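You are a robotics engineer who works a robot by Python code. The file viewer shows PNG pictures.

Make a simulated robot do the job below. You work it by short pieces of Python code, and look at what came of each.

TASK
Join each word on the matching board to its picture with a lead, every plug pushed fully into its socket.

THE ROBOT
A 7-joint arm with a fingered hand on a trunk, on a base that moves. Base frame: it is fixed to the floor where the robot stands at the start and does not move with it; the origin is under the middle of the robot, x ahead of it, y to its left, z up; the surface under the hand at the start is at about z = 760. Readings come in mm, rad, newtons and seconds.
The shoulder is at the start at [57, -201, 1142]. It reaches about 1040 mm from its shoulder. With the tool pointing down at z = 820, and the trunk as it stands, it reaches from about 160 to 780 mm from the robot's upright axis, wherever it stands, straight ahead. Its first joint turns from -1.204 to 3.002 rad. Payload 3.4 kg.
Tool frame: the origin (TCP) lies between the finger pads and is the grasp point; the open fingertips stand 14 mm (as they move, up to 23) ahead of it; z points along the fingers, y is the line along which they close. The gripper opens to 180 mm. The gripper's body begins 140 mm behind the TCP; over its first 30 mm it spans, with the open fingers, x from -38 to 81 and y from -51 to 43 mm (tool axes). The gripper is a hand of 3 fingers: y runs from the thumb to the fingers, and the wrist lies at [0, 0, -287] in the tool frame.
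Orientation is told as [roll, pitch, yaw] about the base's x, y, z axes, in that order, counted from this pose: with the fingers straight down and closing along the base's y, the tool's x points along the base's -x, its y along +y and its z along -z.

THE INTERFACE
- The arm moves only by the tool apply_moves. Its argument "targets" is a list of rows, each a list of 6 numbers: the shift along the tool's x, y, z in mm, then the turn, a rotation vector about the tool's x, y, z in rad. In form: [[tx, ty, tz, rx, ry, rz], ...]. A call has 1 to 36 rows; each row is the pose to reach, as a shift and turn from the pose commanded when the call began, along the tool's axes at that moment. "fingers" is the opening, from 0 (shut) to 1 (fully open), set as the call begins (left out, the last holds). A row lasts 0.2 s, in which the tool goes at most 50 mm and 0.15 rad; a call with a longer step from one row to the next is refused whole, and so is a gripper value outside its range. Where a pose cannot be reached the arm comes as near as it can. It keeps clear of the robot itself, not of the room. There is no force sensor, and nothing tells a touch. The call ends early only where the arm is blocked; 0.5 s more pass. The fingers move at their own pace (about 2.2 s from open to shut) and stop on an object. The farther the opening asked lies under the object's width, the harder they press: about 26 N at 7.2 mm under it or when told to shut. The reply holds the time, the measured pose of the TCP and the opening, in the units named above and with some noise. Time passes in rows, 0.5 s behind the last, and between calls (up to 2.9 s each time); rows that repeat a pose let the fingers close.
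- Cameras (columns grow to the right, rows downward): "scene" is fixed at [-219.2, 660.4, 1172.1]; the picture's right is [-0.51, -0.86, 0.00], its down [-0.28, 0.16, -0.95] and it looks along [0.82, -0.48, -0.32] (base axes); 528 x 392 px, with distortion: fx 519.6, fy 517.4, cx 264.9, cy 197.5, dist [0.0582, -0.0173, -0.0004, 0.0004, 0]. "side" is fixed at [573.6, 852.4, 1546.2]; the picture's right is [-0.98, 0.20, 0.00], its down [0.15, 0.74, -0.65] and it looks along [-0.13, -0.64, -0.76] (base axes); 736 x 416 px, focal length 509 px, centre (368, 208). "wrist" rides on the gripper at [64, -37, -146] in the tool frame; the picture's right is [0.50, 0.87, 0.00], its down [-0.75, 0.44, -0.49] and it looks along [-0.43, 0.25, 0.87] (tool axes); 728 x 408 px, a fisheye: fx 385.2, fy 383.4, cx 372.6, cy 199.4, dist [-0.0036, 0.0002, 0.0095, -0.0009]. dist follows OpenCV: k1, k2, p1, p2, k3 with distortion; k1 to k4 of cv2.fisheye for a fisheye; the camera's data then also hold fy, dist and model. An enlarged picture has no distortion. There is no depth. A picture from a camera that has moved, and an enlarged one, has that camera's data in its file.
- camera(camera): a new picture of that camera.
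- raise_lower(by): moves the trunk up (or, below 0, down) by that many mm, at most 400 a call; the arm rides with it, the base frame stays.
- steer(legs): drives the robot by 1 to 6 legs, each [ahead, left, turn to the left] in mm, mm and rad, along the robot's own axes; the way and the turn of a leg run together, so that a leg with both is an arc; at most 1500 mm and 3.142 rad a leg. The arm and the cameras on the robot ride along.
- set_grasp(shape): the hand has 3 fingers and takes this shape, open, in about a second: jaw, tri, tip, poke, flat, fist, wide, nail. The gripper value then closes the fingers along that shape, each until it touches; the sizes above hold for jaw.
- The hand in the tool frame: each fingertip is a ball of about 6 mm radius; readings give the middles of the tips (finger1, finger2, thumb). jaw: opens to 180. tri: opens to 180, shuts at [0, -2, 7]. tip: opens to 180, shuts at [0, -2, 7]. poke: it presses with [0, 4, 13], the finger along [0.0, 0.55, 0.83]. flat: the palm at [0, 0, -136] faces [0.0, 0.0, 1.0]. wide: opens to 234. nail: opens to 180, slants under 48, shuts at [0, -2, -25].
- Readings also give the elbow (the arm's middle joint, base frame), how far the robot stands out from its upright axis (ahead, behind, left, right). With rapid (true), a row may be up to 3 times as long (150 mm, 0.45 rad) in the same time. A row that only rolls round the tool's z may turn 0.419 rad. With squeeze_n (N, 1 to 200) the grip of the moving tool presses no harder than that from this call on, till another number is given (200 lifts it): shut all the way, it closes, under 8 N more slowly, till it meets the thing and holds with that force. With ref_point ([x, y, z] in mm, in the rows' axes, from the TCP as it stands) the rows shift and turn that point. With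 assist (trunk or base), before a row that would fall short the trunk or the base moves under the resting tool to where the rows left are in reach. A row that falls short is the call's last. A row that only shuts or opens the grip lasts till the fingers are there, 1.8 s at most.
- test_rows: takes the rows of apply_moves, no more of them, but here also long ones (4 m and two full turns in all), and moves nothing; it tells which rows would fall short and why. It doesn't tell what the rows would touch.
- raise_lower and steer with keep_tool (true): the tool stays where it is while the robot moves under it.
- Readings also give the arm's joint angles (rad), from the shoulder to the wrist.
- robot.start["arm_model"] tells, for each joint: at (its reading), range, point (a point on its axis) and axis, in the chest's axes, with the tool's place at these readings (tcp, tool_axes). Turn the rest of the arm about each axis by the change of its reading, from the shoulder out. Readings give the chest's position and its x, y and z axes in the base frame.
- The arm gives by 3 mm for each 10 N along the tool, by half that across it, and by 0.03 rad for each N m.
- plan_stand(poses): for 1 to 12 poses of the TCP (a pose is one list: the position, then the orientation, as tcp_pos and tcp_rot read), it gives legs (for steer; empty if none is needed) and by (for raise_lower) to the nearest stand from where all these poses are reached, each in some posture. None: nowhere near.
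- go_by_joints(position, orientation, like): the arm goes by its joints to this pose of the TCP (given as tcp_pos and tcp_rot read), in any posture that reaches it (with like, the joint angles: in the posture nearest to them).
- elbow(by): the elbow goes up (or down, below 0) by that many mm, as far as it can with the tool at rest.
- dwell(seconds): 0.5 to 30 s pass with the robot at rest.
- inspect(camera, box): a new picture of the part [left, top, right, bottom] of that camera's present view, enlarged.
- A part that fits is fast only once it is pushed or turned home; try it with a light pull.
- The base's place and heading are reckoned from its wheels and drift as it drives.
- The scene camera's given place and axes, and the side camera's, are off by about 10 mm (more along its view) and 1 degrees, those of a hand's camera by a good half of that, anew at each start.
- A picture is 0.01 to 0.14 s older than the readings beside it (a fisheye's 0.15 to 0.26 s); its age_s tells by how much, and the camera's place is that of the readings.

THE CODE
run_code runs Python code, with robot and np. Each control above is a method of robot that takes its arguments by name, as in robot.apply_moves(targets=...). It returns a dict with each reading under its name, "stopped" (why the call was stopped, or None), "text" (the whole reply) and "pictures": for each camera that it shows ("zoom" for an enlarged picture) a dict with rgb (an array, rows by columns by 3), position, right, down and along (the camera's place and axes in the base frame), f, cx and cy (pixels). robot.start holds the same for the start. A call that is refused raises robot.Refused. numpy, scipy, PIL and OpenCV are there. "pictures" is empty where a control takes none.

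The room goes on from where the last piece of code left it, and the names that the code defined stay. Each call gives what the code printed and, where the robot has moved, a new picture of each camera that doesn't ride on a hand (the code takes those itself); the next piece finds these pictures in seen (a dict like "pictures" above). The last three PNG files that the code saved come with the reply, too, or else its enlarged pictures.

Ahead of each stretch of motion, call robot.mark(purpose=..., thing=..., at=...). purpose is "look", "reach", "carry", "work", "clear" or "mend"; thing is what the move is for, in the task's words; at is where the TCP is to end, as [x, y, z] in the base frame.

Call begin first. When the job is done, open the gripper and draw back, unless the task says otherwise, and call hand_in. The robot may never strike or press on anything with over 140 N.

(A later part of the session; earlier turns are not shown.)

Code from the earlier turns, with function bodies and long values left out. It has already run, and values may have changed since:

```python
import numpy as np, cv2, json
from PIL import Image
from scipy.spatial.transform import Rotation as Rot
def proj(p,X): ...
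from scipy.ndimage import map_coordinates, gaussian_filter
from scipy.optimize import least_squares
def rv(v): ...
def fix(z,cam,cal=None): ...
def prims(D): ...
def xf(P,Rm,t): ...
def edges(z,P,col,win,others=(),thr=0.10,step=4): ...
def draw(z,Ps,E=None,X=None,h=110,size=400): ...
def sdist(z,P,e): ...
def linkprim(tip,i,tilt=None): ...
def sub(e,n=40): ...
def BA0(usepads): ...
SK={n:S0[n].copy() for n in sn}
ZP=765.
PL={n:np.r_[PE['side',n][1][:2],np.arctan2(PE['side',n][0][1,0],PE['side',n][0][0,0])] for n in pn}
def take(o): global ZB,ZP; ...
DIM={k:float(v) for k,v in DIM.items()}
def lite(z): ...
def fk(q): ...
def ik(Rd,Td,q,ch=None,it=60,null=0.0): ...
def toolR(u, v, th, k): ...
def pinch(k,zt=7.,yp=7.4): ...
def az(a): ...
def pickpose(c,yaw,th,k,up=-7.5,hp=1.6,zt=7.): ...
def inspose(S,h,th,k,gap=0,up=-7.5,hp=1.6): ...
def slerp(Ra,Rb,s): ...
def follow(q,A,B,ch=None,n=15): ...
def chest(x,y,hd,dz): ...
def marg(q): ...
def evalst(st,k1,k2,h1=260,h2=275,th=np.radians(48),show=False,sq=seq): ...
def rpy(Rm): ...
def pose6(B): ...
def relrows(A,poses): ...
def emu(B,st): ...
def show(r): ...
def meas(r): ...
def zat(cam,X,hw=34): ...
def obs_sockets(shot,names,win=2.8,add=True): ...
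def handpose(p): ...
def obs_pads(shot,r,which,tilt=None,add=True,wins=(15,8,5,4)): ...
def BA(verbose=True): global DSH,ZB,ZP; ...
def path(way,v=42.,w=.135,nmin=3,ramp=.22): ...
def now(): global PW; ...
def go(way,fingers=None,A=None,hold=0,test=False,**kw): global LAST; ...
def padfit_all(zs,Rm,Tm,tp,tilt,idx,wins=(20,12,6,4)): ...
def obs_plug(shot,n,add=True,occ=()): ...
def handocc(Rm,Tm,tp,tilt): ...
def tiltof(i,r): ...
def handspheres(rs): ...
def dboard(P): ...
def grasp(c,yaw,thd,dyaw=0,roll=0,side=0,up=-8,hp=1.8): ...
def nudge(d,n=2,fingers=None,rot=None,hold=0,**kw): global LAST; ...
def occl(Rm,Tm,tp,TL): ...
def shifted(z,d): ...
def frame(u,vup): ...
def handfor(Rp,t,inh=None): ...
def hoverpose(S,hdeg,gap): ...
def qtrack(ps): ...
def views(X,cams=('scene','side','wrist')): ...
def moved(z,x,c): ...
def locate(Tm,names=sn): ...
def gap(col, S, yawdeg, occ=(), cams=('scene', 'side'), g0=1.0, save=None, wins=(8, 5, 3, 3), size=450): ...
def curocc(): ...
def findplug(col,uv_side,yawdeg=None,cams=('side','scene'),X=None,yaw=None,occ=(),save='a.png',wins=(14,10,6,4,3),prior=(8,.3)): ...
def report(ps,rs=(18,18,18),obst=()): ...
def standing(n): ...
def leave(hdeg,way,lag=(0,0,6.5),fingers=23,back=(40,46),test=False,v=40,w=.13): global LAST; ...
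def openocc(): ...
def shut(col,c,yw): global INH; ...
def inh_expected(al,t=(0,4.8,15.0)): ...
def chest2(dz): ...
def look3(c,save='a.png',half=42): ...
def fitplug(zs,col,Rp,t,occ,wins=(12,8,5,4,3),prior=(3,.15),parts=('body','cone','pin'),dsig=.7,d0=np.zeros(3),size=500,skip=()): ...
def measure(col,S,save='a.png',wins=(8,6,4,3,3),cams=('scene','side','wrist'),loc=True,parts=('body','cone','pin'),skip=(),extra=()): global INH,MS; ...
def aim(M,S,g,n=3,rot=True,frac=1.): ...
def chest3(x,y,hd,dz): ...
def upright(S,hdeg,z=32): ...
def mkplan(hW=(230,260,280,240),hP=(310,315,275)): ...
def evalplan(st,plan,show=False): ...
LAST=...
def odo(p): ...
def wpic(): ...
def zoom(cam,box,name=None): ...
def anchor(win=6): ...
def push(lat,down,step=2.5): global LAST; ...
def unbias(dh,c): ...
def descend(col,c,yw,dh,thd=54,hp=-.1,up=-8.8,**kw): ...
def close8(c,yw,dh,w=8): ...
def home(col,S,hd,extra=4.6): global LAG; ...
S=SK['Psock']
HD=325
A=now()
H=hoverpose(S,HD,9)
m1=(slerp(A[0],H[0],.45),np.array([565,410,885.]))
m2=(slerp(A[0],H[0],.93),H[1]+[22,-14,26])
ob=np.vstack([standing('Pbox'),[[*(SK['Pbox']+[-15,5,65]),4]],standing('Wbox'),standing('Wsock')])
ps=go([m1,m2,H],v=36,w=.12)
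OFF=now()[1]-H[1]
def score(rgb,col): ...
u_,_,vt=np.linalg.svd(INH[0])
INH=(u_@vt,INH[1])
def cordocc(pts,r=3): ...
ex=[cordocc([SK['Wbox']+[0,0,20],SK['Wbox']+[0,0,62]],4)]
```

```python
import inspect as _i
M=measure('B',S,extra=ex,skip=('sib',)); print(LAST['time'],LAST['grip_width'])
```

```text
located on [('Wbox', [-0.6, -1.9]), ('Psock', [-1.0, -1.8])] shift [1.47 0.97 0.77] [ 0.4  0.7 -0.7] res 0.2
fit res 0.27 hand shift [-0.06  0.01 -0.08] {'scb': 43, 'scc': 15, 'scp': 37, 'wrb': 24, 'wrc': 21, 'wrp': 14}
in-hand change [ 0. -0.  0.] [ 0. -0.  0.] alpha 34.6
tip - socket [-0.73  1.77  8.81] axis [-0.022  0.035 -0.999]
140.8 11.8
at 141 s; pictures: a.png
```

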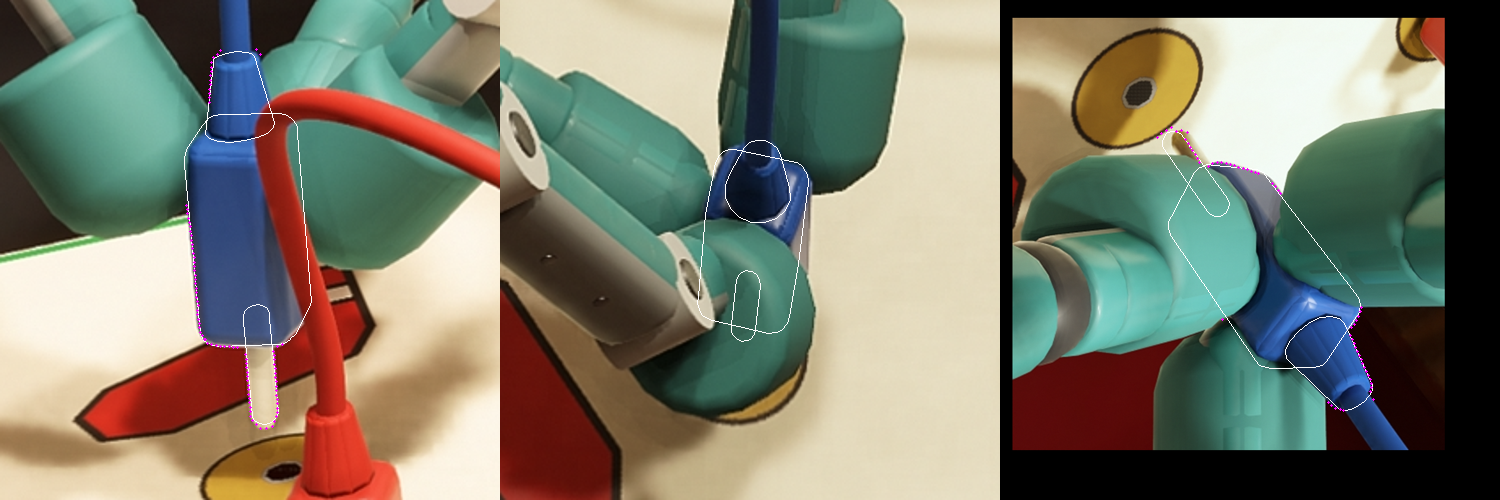

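```python
print(DIM)
cam,z=M['zs'][2]
t=draw(z,[xf(v,M['Rp'],M['t']) for v in prims(DIM).values()],{},M['tip']+[0,0,-2],int(13*z['f']/np.linalg.norm(M['tip']-z['position'])),700)
t2=draw(z,[],{},M['tip']+[0,0,-2],int(13*z['f']/np.linalg.norm(M['tip']-z['position'])),700)
Image.fromarray(np.hstack([t,t2])).save('a.png')
```

```text
{'W': 12.7, 'L': 30.0, 'rho': 2.5, 'pl': 14.0, 'pr': 1.7, 'cl': 10.0, 'c0': 4.4, 'c1': 2.6}
at 141 s; pictures: a.png
```

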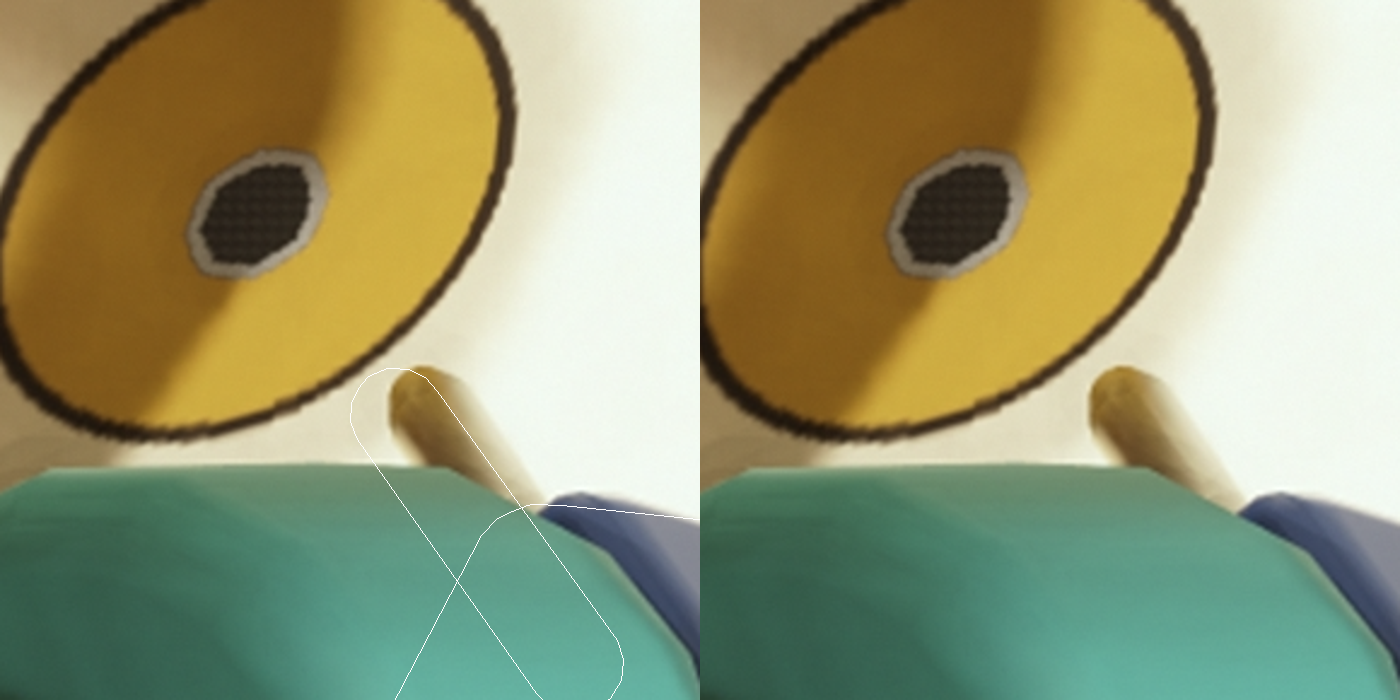

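```python
def tile2uv(z,X,h,size,p):
    uv=proj(z,X)[0]; o=np.floor(uv-h); return o+np.array(p,float)/(size/(2*h))
def ray(z,uv):
    d=z['along']+z['right']*(uv[0]-z['cx'])/z['f']+z['down']*(uv[1]-z['cy'])/z['f']; return z['position'],d/np.linalg.norm(d)
def tri(rs):
    A=sum(np.eye(3)-np.outer(d,d) for o,d in rs); b=sum((np.eye(3)-np.outer(d,d))@o for o,d in rs); X=np.linalg.solve(A,b)
    return X,[np.linalg.norm(np.cross(X-o,d)).round(2) for o,d in rs]
zw=M['zs'][2][1]; zc=M['zs'][0][1]
hh=int(13*zw['f']/np.linalg.norm(M['tip']-zw['position']))
cm=M['tip']-1.7*M['Rp'][:,0]
uvw=tile2uv(zw,M['tip']+[0,0,-2],hh,700,(429,405)); print(uvw,proj(zw,cm))
X,res=tri([ray(zw,uvw),ray(zc,proj(zc,cm)[0])]); print((X-cm).round(2),res,(X-S).round(2))
print(zw['along'],zw['right'],(cm-zw['position'])/np.linalg.norm(cm-zw['position']),(cm-zc['position'])/np.linalg.norm(cm-zc['position']))
```

```text
[284.729 205.786] [[271.345 209.83 ]]
[-1.07 -0.06  0.39] [np.float64(0.26), np.float64(0.26)] [-1.77  1.65 10.89]
[-0.325  0.794 -0.514] [-0.884 -0.062  0.464] [-0.361  0.673 -0.646] [ 0.872 -0.118 -0.474]
at 141 s; pictures: none, as the robot has not moved
```

```python
TIPOBS=None
def fitplug(zs,col,Rp,t,occ,wins=(12,8,5,4,3),prior=(3,.15),parts=('body','cone','pin'),dsig=.7,d0=np.zeros(3),size=500,skip=()):
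    pr=prims(DIM); x=np.r_[np.zeros(6),d0]
    Z=lambda cam,z,y: shifted(z,y[6:]) if cam=='wrist' else z
    for it,win in enumerate(wins):
        Rn,tn=rv(x[3:6])@Rp,t+x[:3]; Pw={k:xf(v,Rn,tn) for k,v in pr.items()}; E=[]
        for cam,z in zs:
            sc=z['f']/((tn-z['position'])@z['along'])/4.2
            oc=[o+np.r_[x[6:],0] for o in occ]
            for k in parts:
                if cam[:2]+k[0] in skip: continue
                e,n=edges(Z(cam,z,x),Pw[k],col if k!='pin' else 'M',(win if k!='pin' else min(win,4))*sc,[Pw[j] for j in Pw if j!=k]+oc,step=2.5*sc)
                if len(e): E.append((cam,z,k,e,sc))
        def f(y):
            r=np.r_[np.concatenate([sdist(Z(cam,z,y),xf(pr[k],rv(y[3:6])@Rp,t+y[:3]),e)/sc/1.5 for cam,z,k,e,sc in E]),3*y[:3]/prior[0]/3,y[3:6]/prior[1],np.repeat((y[6:]-d0)/dsig/3,9)]
            if TIPOBS is not None:
                c=t+y[:3]+27.3*(rv(y[3:6])@Rp)[:,0]
                for o,d in TIPOBS: r=np.r_[r,np.tile(np.cross(c-o,d)/.3,10)]
            return r
        s=least_squares(f,x,loss='soft_l1',f_scale=.7,x_scale=[1,1,1,.03,.03,.03,1,1,1],max_nfev=15); x=s.x
    Rn,tn=rv(x[3:6])@Rp,t+x[:3]
    tiles=[draw(Z(cam,z,x),[xf(v,Rn,tn) for v in pr.values()],{j:(e,e) for j,(c,_,k,e,_) in enumerate(E) if c==cam},tn+3*Rn[:,0],int(34*z['f']/((tn-z['position'])@z['along'])),size) for cam,z in zs]
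    print('fit res',np.median(np.abs(s.fun)).round(2),'hand shift',x[6:].round(2),{c[:2]+k[0]:len(e) for c,_,k,e,_ in E})
    return Rn,tn,x[6:],tiles
TIPOBS=[ray(zw,uvw)]
M=measure('B',S,extra=ex,skip=('sib',)); TIPOBS=None
def tipview(M,save='b.png',half=13):
    ims=[]
    for cam,z in M['zs']:
        if cam=='side': continue
        h=int(half*z['f']/((M['tip']-z['position'])@z['along']))
        ims.append(draw(z,[xf(prims(DIM)['pin'],M['Rp'],M['t'])],{},M['tip']+[0,0,-2],h,600))
    Image.fromarray(np.hstack(ims)).save(save)
tipview(M)
```

```text
located on [('Wbox', [-0.6, -1.9]), ('Psock', [-1.0, -1.8])] shift [1.47 0.97 0.77] [ 0.4  0.7 -0.7] res 0.2
fit res 0.4 hand shift [-0.29 -0.11  0.03] {'scb': 43, 'scc': 16, 'scp': 39, 'wrb': 25, 'wrc': 21, 'wrp': 17}
in-hand change [0.1  0.31 0.12] [-1.1 -1.2  2.4] alpha 33.4
tip - socket [-1.91  1.95  9.02] axis [-0.043  0.042 -0.998]
at 141 s; pictures: a.png, b.png
```

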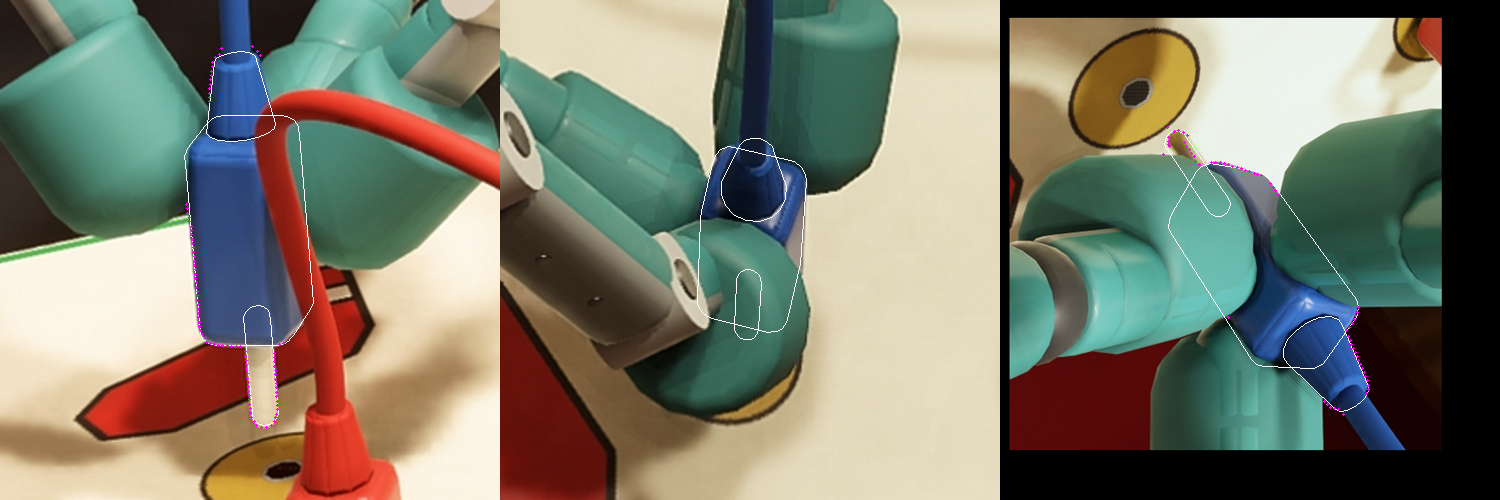

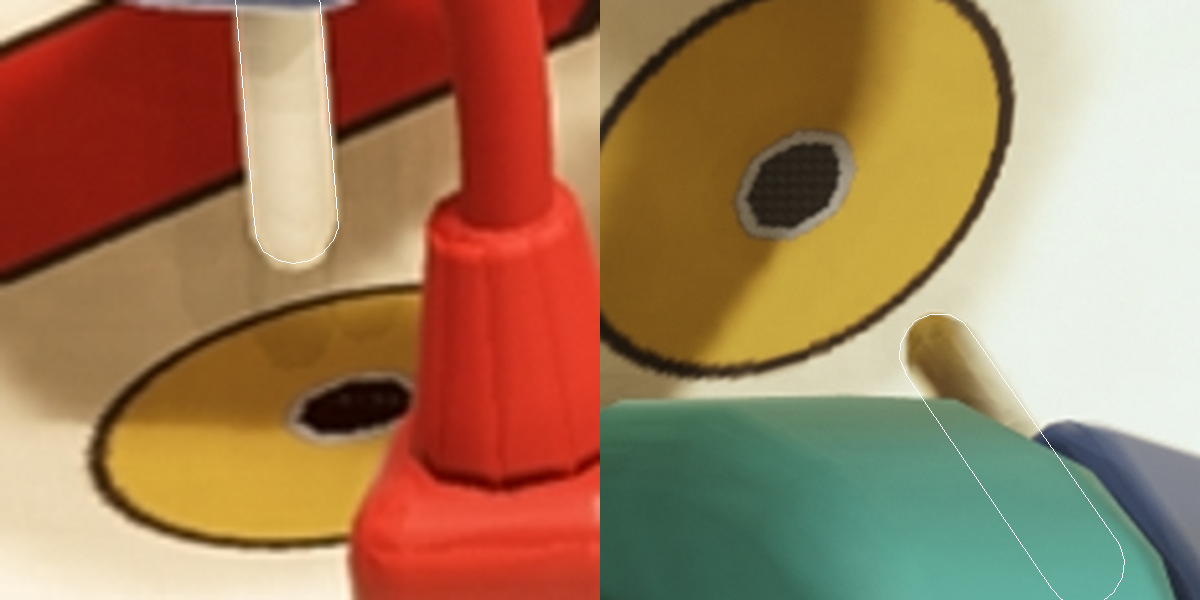

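```python
robot.mark(purpose='work',thing='blue lead plug into the socket of the sock picture',at=[float(v) for v in M['Th']+[1.5,-1.5,-23]])
aim(M,S+.6*OFF*np.array([1,1,.5]),2.3)
M=measure('B',S,extra=ex,skip=('sib',),wins=(6,4,3,3)); tipview(M)
```

```text
None 141.8 moved [ 0.61  0.85 -5.64] [-40.3 -41.8  -1.9] asked [-0.63 -0.6  -6.33] grip 11.7 [[9.5, 4.8, 5.8], [-9.8, 5.2, 6.6], [-0.9, -5.3, 5.1]]
located on [('Wbox', [0.7, -0.5]), ('Psock', [0.1, -0.5])] shift [ 0.43 -0.56  1.07] [-0.1  0.9  1. ] res 0.4
fit res 0.31 hand shift [-0.19 -0.36 -0.28] {'scb': 42, 'scc': 13, 'scp': 37, 'wrb': 26, 'wrc': 22, 'wrp': 17}
in-hand change [0.12 0.09 0.01] [-0.9  0.1 -0.1] alpha 32.5
tip - socket [-1.16 -0.4   2.79] axis [-0.015  0.009 -1.   ]
at 142 s; pictures: scene, side, a.png, b.png
```

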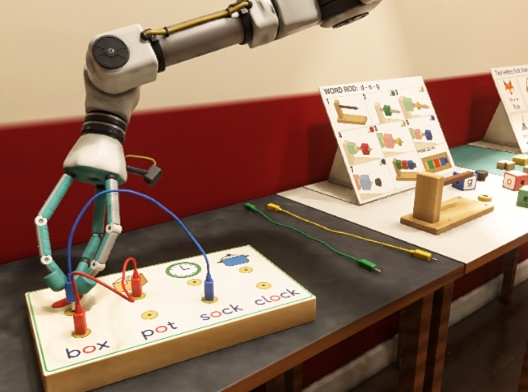

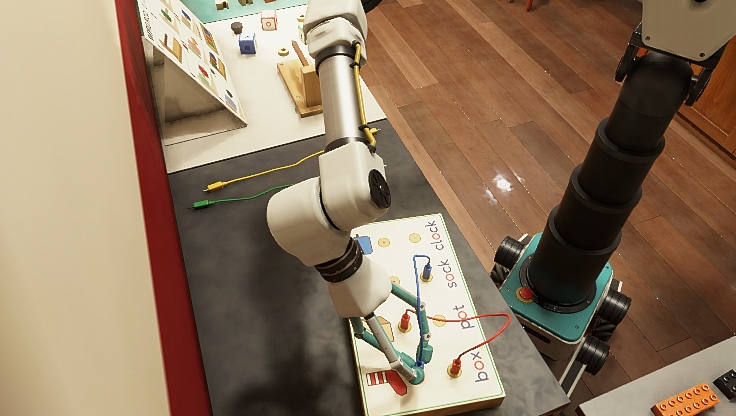

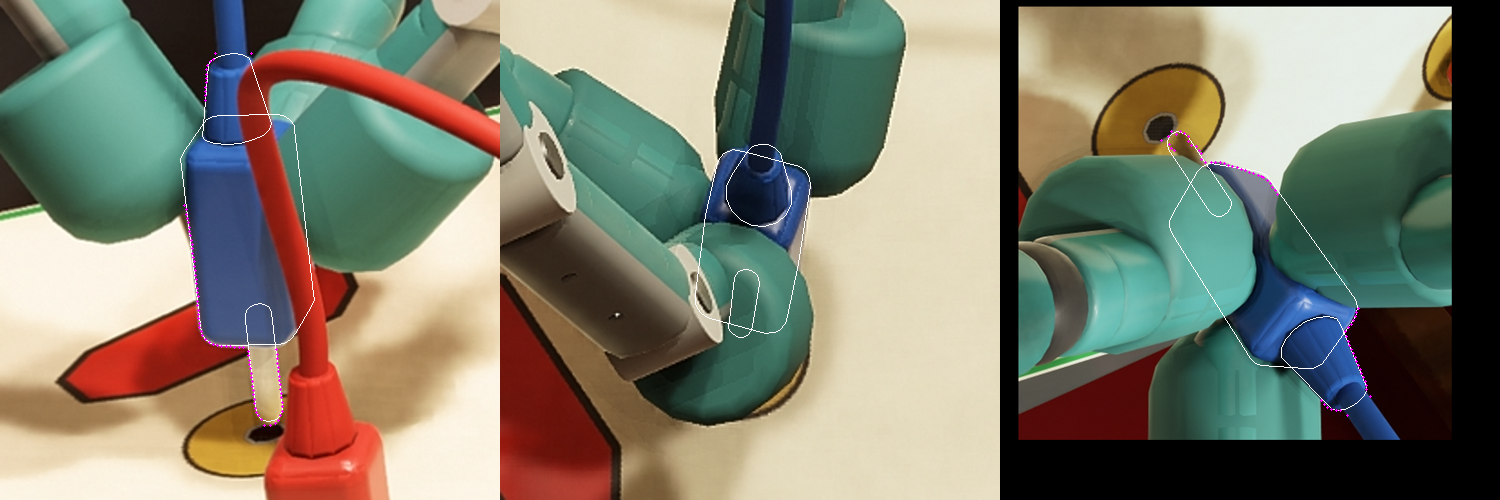

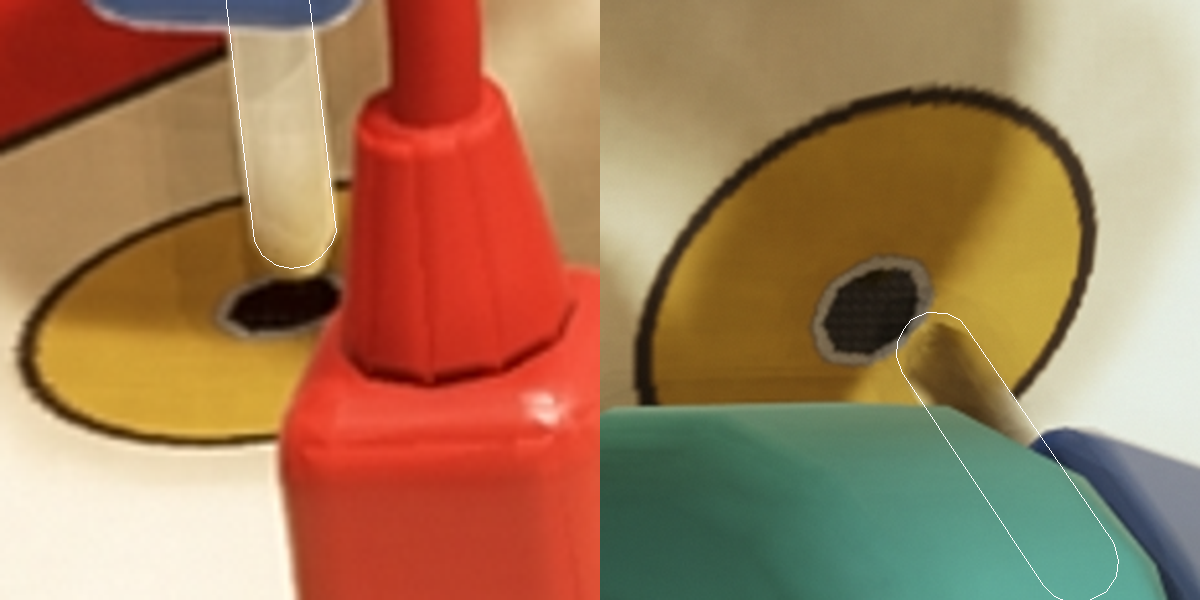

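```python
nudge([1.3,.45,-1.1],n=1)
M=measure('B',S,extra=ex,skip=('sib',),wins=(5,4,3,3)); tipview(M)
```

```text
None 142.7 moved [-0.57 -1.06 -1.44] [ 0.6 -0.3  4.1] asked [ 1.3   0.45 -1.1 ] grip 11.7 [[9.5, 4.8, 5.8], [-9.8, 5.2, 6.6], [-0.9, -5.3, 5.1]]
located on [('Wbox', [-1.1, -1.1]), ('Psock', [-1.3, -1.0])] shift [1.53 0.62 0.34] [ 0.3  0.7 -0.9] res 0.2
fit res 0.3 hand shift [-0.09 -0.18 -0.1 ] {'scb': 41, 'scc': 14, 'scp': 37, 'wrb': 24, 'wrc': 21, 'wrp': 17}
in-hand change [ 0.07 -0.06 -0.23] [-0.  -0.1 -0.1] alpha 32.5
tip - socket [-0.4  -0.18  0.96] axis [-0.014  0.012 -1.   ]
at 143 s; pictures: scene, side, a.png, b.png
```

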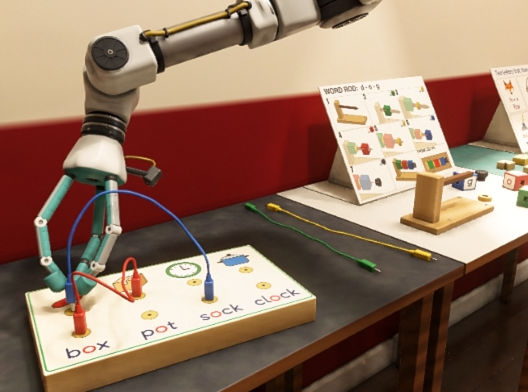

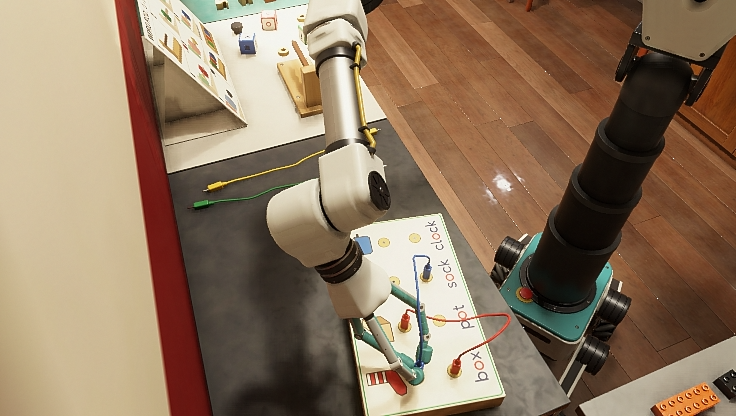

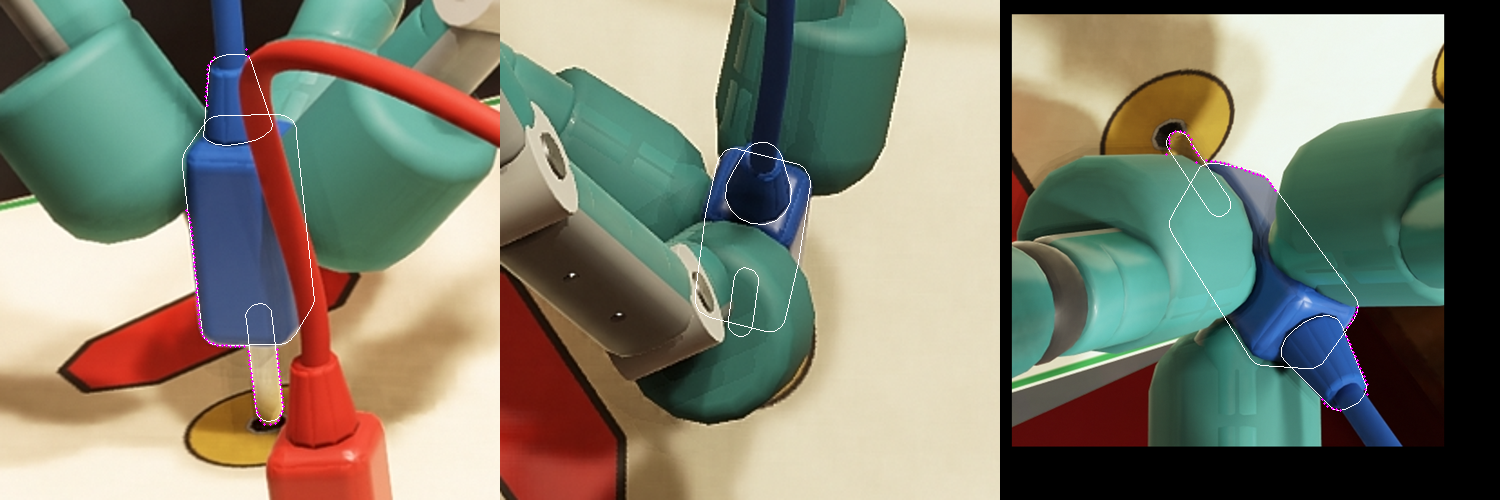

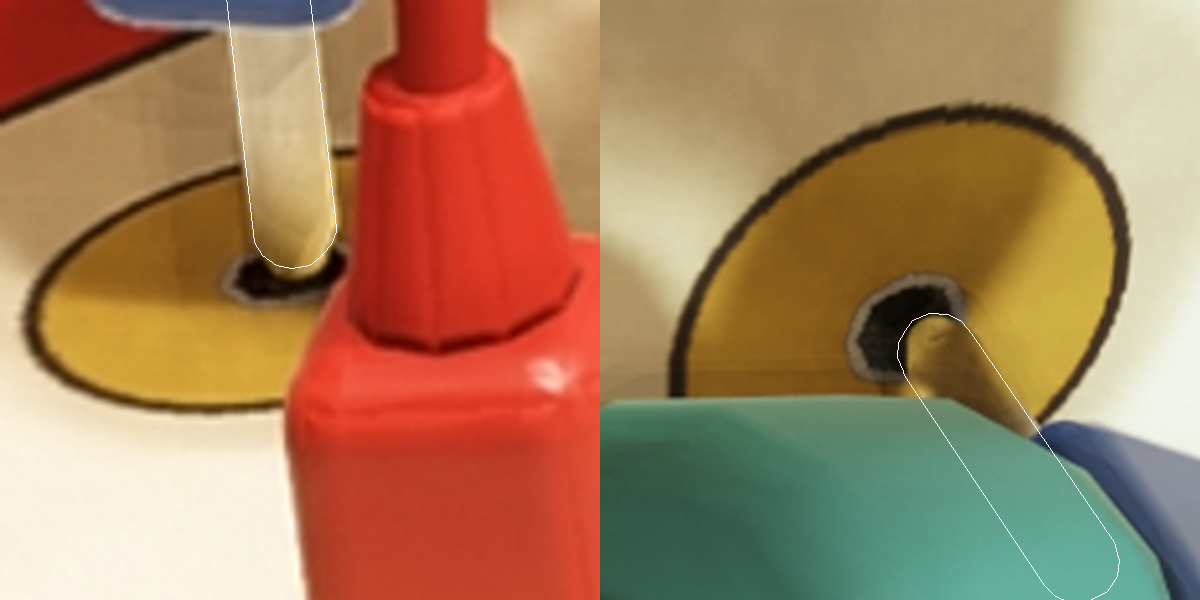

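```python
push(np.array([.45,.2]),8.5)
M=measure('B',S,extra=ex,skip=('sib',),wins=(8,5,4,3,3),parts=('body','cone'))
```

```text
None 144.3 moved [ 1.78  1.1  -8.31] asked [ 0.45  0.2  -8.5 ] grip 12.0 [[9.5, 4.8, 5.8], [-9.8, 5.2, 6.6], [0.2, -4.1, 4.8]]
located on [('Wbox', [0.1, 0.0]), ('Psock', [-0.3, 0.0])] shift [ 0.7  -0.74  0.67] [-0.1  0.7  1.2] res 0.4
fit res 0.19 hand shift [-0.04 -0.08 -0.08] {'scb': 40, 'scc': 18, 'wrb': 25, 'wrc': 22}
in-hand change [-0.26  0.3  -0.53] [ 1.3 -1.8  3. ] alpha 33.5
tip - socket [ 1.15 -0.45 -6.37] axis [ 0.     0.002 -1.   ]
at 144 s; pictures: scene, side, a.png
```

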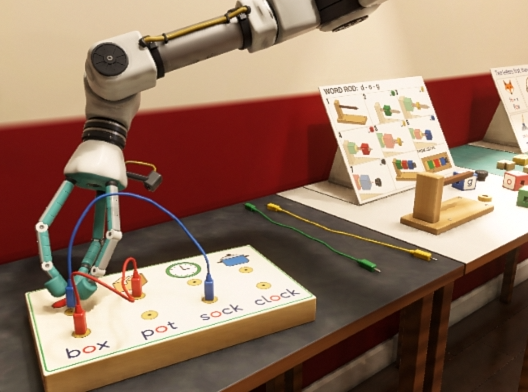

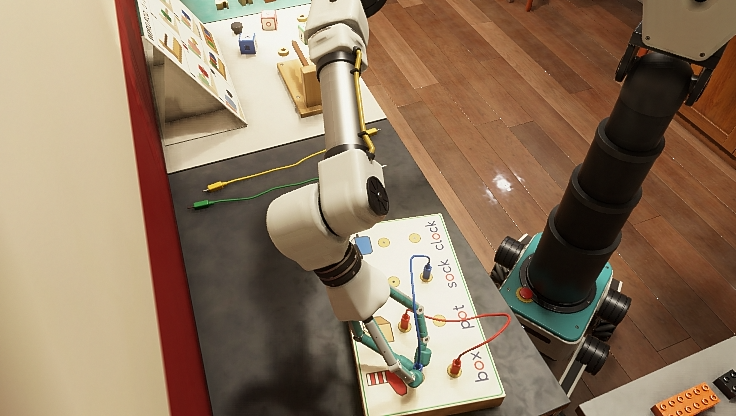

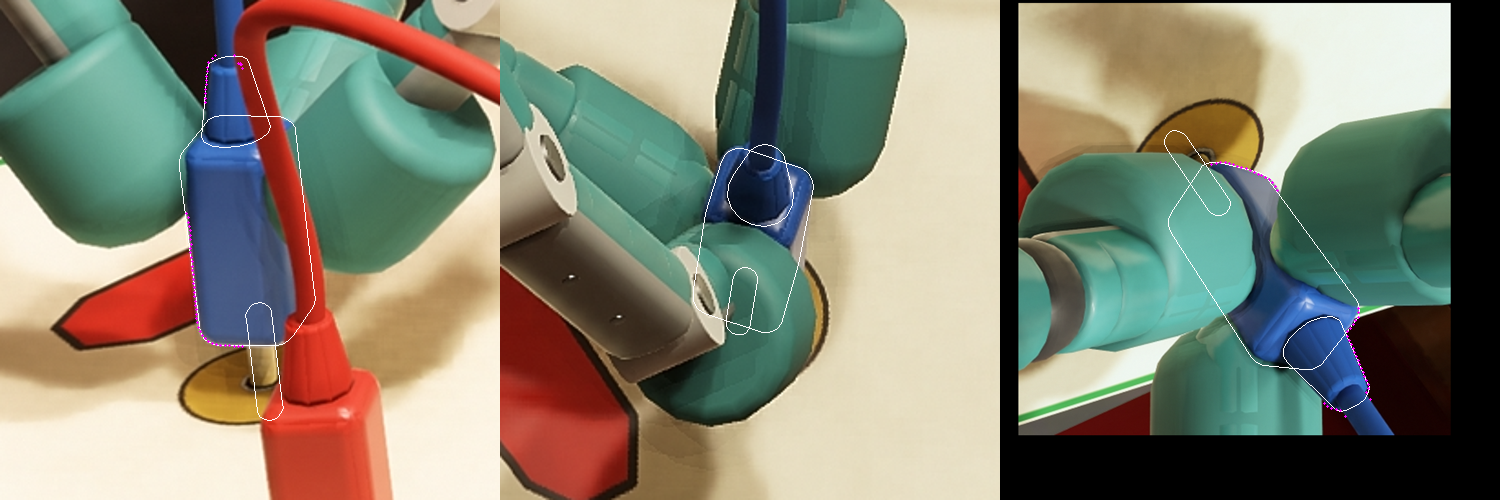

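```python
e=M['tip']-S; hh=az(np.radians(HD))
nudge(-.8*hh*np.array([1,1,0])-[0,0,14+e[2]+4.6],n=5)
g,_=gap('B',S,HD,list(curocc())+list(ex),save='b.png',g0=.8,wins=(5,4,3,3))
```

```text
None 146.0 moved [ 0.06  0.15 -9.4 ] [ 0.8  0.1 -1.4] asked [ -0.66   0.46 -12.23] grip 13.8 [[10.6, 6.9, 5.1], [-10.5, 6.3, 5.1], [-0.1, -2.6, 4.4]]
gap 0.48 yaw 326.0 lean [-0.2  1.4] [-0.19  0.09] res 0.24 {'scb': 58, 'scc': 24, 'sib': 33}
at 146 s; pictures: scene, side, b.png
```

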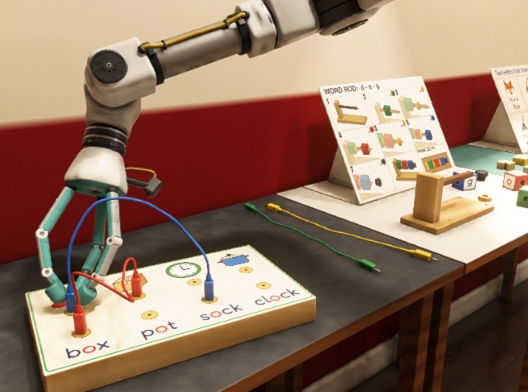

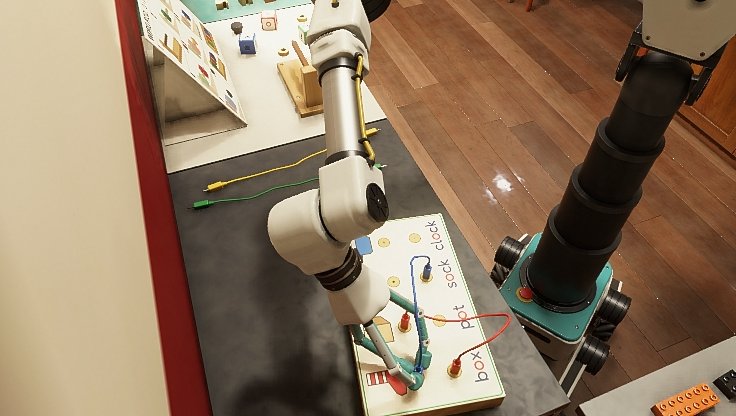

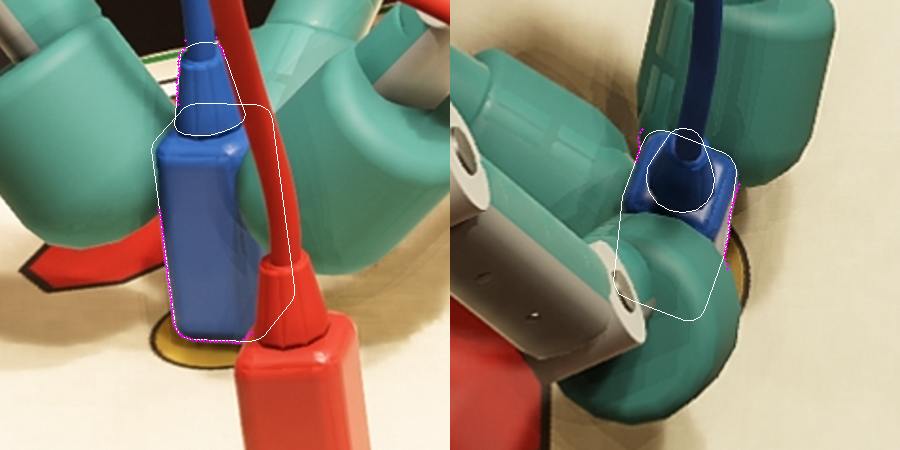

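```python
nudge([0,0,-1.6],n=1)
g,_=gap('B',S,HD,list(curocc())+list(ex),save='b.png',g0=.5,wins=(5,4,3,3))
print(PL); print(now()[1], LAST['joints'] if 'joints' in LAST else LAST.keys())
```

```text
None 146.8 moved [ 0.22 -0.11  0.13] [0.  0.4 0.3] asked [ 0.   0.  -1.6] grip 13.1 [[10.6, 6.9, 5.1], [-8.9, 4.8, 5.0], [-0.1, -2.6, 4.4]]
gap 0.45 yaw 327.0 lean [-0.1  1.3] [-0.19  0.1 ] res 0.24 {'scb': 57, 'scc': 23, 'sib': 33}
{'Rn': array([339.757, 195.293,  -3.023]), 'Bn': array([372.42 , 149.128,  -3.104]), 'Gn': array([402.822,  81.98 ,  -3.05 ]), 'Yn': array([387.779, -33.682,  -2.864]), 'Rf': array([706.323, 241.593,   0.131]), 'Bf': array([741.379, 165.985,   0.054]), 'Gf': array([770.595, 115.368,   0.103]), 'Yf': array([742.61 ,  69.392,   0.279])}
[449.087 560.127 822.209] dict_keys(['stopped', 'text', 'time', 'tcp_pos', 'tcp_rot', 'grip_width', 'shape', 'fingertips', 'joint angles', 'elbow', "joints allow a turn about the tool's z of", 'trunk travel left (down, up)', 'robot x, y, heading', 'stands out', 'chest position', 'chest axes', 'pictures'])
at 147 s; pictures: scene, side, b.png
```

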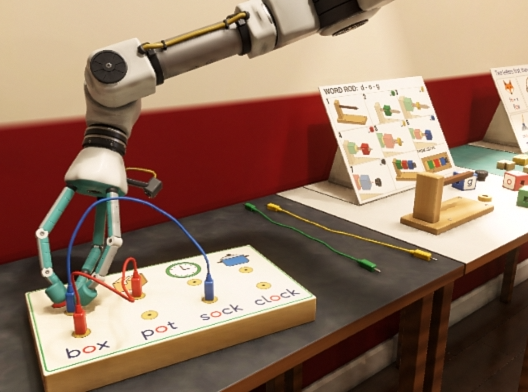

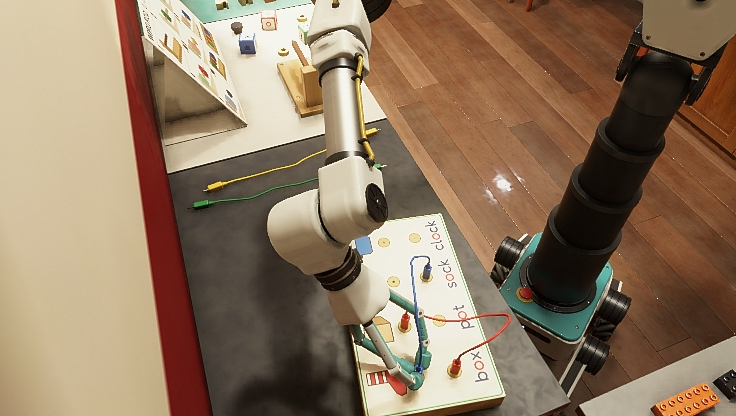

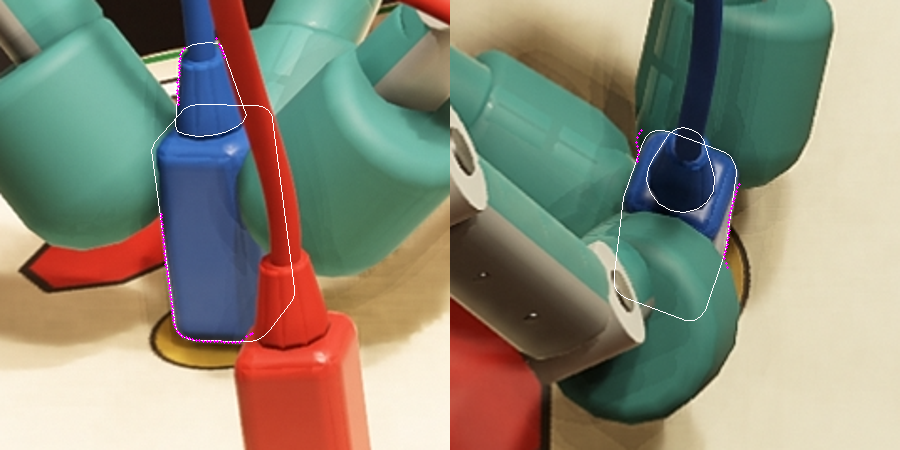

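```python
zs_=robot.inspect(camera='scene',box=[10,150,330,390])['pictures']['zoom']; zd_=robot.inspect(camera='side',box=[320,200,560,416])['pictures']['zoom']
print(zs_['rgb'].shape,zd_['rgb'].shape)
Image.fromarray(zs_['rgb']).save('a.png'); Image.fromarray(zd_['rgb']).save('b.png')
```

```text
(393, 528, 3) (416, 736, 3)
at 147 s; pictures: a.png, b.png
```

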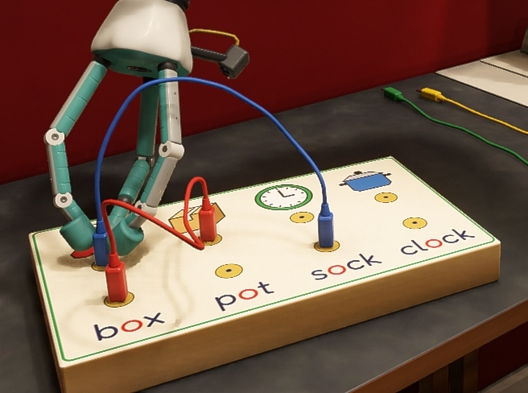

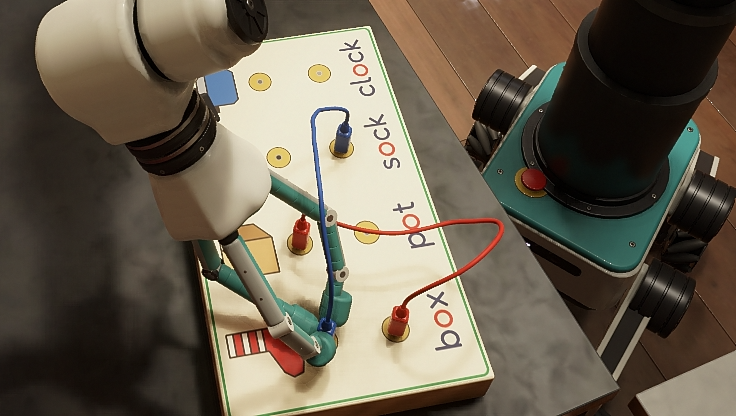

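```python
from scipy.interpolate import CubicSpline
from scipy.spatial import cKDTree
def resamp(P,n):
    P=np.array(P,float); s=np.r_[0,np.cumsum(np.linalg.norm(np.diff(P,axis=0),axis=1))]; Q=CubicSpline(s,P)(np.linspace(0,s[-1],400))
    s=np.r_[0,np.cumsum(np.linalg.norm(np.diff(Q,axis=0),axis=1))]; return np.stack([np.interp(np.linspace(0,s[-1],n),s,Q[:,k]) for k in range(P.shape[1])],1)
def cord3d(zA,pA,zB,pB,n=160):
    a=resamp(pA,n); b=resamp(pB,n); ra=[ray(zA,p) for p in a]; rb=[ray(zB,p) for p in b]
    da=np.array([r[1] for r in ra]); db=np.array([r[1] for r in rb]); o=rb[0][0]-ra[0][0]
    cr=np.cross(da[:,None],db[None]); C=np.abs(cr@o)/np.linalg.norm(cr,axis=2)
    D=np.full((n+1,n+1),1e9); D[0,0]=0
    for i in range(n):
        for j in range(n): D[i+1,j+1]=C[i,j]+min(D[i,j],D[i,j+1]+.3,D[i+1,j]+.3)
    i=j=n; out=[]
    while i>0 and j>0:
        out.append(tri([ra[i-1],rb[j-1]])[0]); k=np.argmin([D[i-1,j-1],D[i-1,j]+.3,D[i,j-1]+.3]); i,j=(i-1,j-1) if k==0 else ((i-1,j) if k==1 else (i,j-1))
    P=gaussian_filter(np.array(out[::-1]),(4,0),mode='nearest'); P=resamp(P[::4],60); print('len',np.linalg.norm(np.diff(P,axis=0),axis=1).sum().round(0),'cost',(D[n,n]/len(out)).round(2)); return P
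zA=fix(zs_,'scene'); zB=fix(zd_,'side')
BC=cord3d(zA,[(100,220),(97,185),(101,150),(116,113),(140,88),(165,78),(200,82),(240,96),(280,126),(305,155),(321,178),(326,202)],zB,[(331,322),(332,295),(328,255),(323,205),(318,160),(315,125),(322,110),(338,107),(346,111),(346,120)])
RC=cord3d(zA,[(113,255),(109,230),(105,207),(113,201),(135,210),(165,226),(190,241),(202,247),(197,236),(188,215),(187,192),(196,180),(204,184),(206,200)],zB,[(402,305),(415,292),(445,280),(475,260),(497,238),(501,226),(485,220),(450,222),(410,231),(370,231),(335,222),(312,213),(303,213),(302,220)])
print(BC[::4].round(0)); print(RC[::4].round(0))
```

```text
len 313.0 cost 0.46
len 323.0 cost 0.4
[[439. 566. 844.]
 [439. 565. 865.]
 [440. 562. 886.]
 [442. 555. 906.]
 [443. 545. 925.]
 [442. 531. 940.]
 [440. 513. 950.]
 [437. 492. 950.]
 [433. 472. 943.]
 [428. 454. 934.]
 [420. 438. 923.]
 [412. 424. 909.]
 [400. 413. 895.]
 [389. 405. 880.]
 [381. 397. 862.]]
[[382. 565. 841.]
 [381. 568. 863.]
 [371. 571. 881.]
 [353. 572. 893.]
 [335. 567. 904.]
 [317. 556. 900.]
 [304. 541. 890.]
 [307. 526. 875.]
 [321. 516. 862.]
 [340. 511. 852.]
 [359. 507. 843.]
 [379. 507. 849.]
 [399. 505. 858.]
 [419. 497. 862.]
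 [434. 483. 857.]]
at 147 s; pictures: none, as the robot has not moved
```

```python
c,yw,dh=findplug('G',None,X=np.r_[PL['Gn'][:2],ZP],yaw=PL['Gn'][2],cams=('scene','side'),wins=(8,6,4,3))
G=grasp(c,yw,54,hp=-.1,up=-8.8); pre=(G[0],G[1]+[0,0,22]-4*az(yw))
A=now(); print(np.degrees(Rot.from_matrix(G[0]@A[0].T).as_rotvec()).round(0), G[1].round(0), A[0][:,2].round(2), G[0][:,2].round(2))
print('board',dboard(xf(handspheres((17.5,)*3),*G)).min())
OB=[('blue',cordocc(BC,2)),('red',cordocc(RC,2)),('plugs',np.vstack([standing(n) for n in ('Wbox','Pbox','Wsock')]))]
report([A],obst=OB)
for hd in (245,260,280):
    H=hoverpose(SK['Wclock'],hd,9); print(hd,np.degrees(Rot.from_matrix(H[0]@G[0].T).as_rotvec()).round(0)); report([H],obst=OB)
```

```text
plug [402.9  82.  766.7] yaw -174.5 hand shift [0. 0. 0.] res 0.54 {'scb': 93, 'scp': 26, 'scc': 19, 'sib': 43, 'sip': 35}
[-105.   31. -110.] [413.  83. 777.] [-0.42  0.36 -0.83] [-0.81 -0.08 -0.59]
board 104.7677823155002
[449. 560. 822.] board 0 table 40 blue 17 red 13 plugs 35
245 [ 47. -77.  49.]
[371. 300. 847.] board 25 table 65 blue 69 red 168 plugs 67
260 [ 58. -72.  60.]
[374. 299. 847.] board 25 table 65 blue 74 red 168 plugs 71
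280 [ 73. -63.  75.]
[377. 299. 847.] board 25 table 65 blue 74 red 163 plugs 72
at 147 s; pictures: a.png
```

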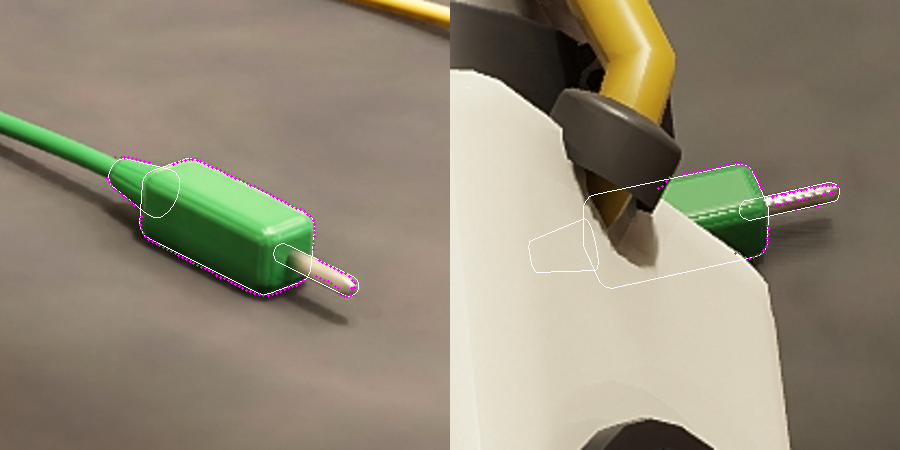

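```python
def minrep(ps,rs=(18,18,18),obst=()):
    out={}
    for i,p in enumerate(ps):
        Hs=xf(handspheres(rs),*p); d={'board':dboard(Hs).min(),'table':(Hs[:,2]-Hs[:,3]).min()-760}
        for nm,P in obst: d[nm]=(np.linalg.norm(Hs[:,None,:3]-P[None,:,:3],axis=2)-Hs[:,3:]-P[None,:,3]).min()
        for k,v in d.items(): out.setdefault(k,[]).append(int(round(v)))
    for k,v in out.items(): print(k,v)
A=now()
way=[(slerp(A[0],pre[0],.12),np.array([520,465,925.])),(slerp(A[0],pre[0],.5),np.array([500,280,915.])),(slerp(A[0],pre[0],.9),np.array([440,120,850.])),pre]
ps=leave(HD,way,lag=(0,0,5.5),back=(36,52),test=True)
minrep(ps,obst=OB); qtrack(ps)
```

```text
NOT MOVED 28 every row is in reach
fingertips at the last pose, as now bent (base frame): [[415.0, 91.0, 793.0], [416.0, 72.0, 794.0], [411.0, 81.0, 801.0]]
board [0, 3, 9, 29, 57, 81, 99, 104, 105, 105, 106, 106, 103, 100, 97, 94, 90, 87, 88, 93, 96, 96, 93, 95, 97, 97, 102, 105]
table [40, 43, 50, 69, 97, 121, 139, 144, 145, 145, 146, 146, 143, 140, 137, 134, 130, 125, 120, 113, 105, 97, 87, 76, 63, 42, 26, 21]
blue [17, 16, 12, 14, 15, 29, 43, 53, 59, 66, 75, 84, 94, 106, 117, 129, 142, 153, 165, 176, 185, 196, 209, 221, 235, 248, 251, 252]
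red [13, 14, 17, 24, 43, 61, 80, 90, 97, 105, 117, 130, 145, 162, 178, 191, 204, 215, 226, 237, 244, 253, 264, 278, 294, 307, 309, 309]
plugs [35, 37, 39, 42, 53, 66, 84, 93, 98, 107, 118, 131, 134, 139, 146, 155, 164, 169, 175, 182, 190, 199, 209, 221, 233, 244, 253, 256]
q end [ 1.04  1.1  -1.78  1.25  2.18 -1.59  0.59] min margin 0.38 elbow [ 436.  -35. 1233.] wrist [648. 105. 967.]
at 147 s; pictures: scene, side
```

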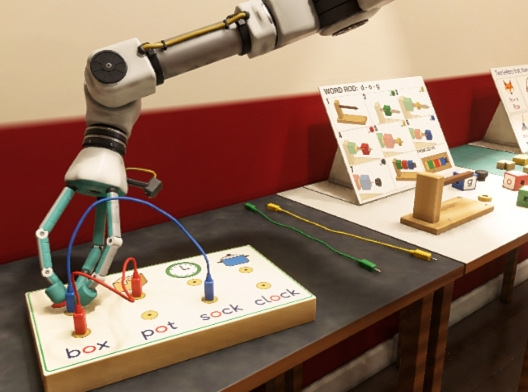

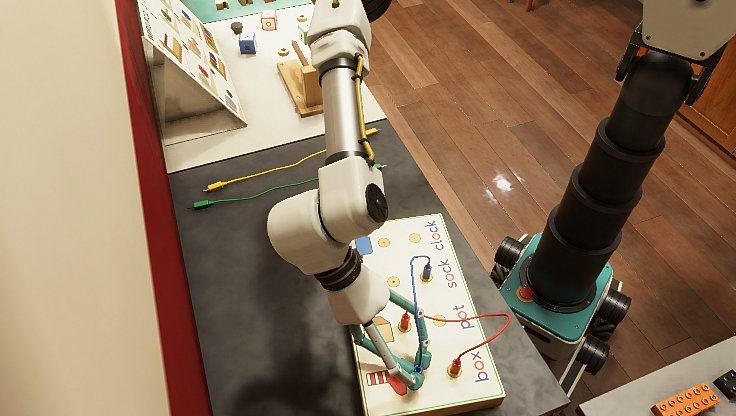

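```python
robot.mark(purpose='reach',thing='near plug of the green lead',at=[float(v) for v in G[1]])
ps=leave(HD,way,lag=(0,0,5.5),back=(36,52))
gap('B',SK['Psock'],HD,list(ex),save='b.png',g0=.5,wins=(5,4,3,3))
c,yw,dh=findplug('G',None,X=c,yaw=yw,cams=('side','scene','wrist'),occ=openocc(),wins=(10,6,4,3))
```

```text
{'stopped': None, 'time': 153.2, 'tcp_pos': [415.6, 82.3, 801.0], 'tcp_rot': [-0.937, -0.004, -1.476], 'grip_width': 24.4, 'fingertips': [[15.9, 9.0, 7.1], [-15.5, 8.6, 6.9], [-0.2, -17.4, 7.1]], 'joint angles': [1.145, 1.107, -1.929, 1.279, 2.232, -1.541, 0.576], 'elbow': [440.9, -29.4, 1246.7], 'robot x, y, heading': [-67.4, 233.5, 0.74], 'chest position': [-58.1, 227.0, 1344.1]}
rows 28 off aim [-0.   -0.38  0.69] [-3.3 -4.   0.8]
gap 0.36 yaw 328.0 lean [-0.4  0.1] [-0.    0.04] res 0.36 {'scb': 83, 'scc': 30, 'sib': 129, 'sic': 4}
plug [402.8  82.  766.7] yaw -174.6 hand shift [-0.9  -0.55  1.71] res 0.48 {'sib': 51, 'sip': 35, 'scb': 93, 'scp': 26, 'scc': 10, 'wrb': 63, 'wrp': 23, 'wrc': 23}
at 153 s; pictures: scene, side, b.png, a.png
```

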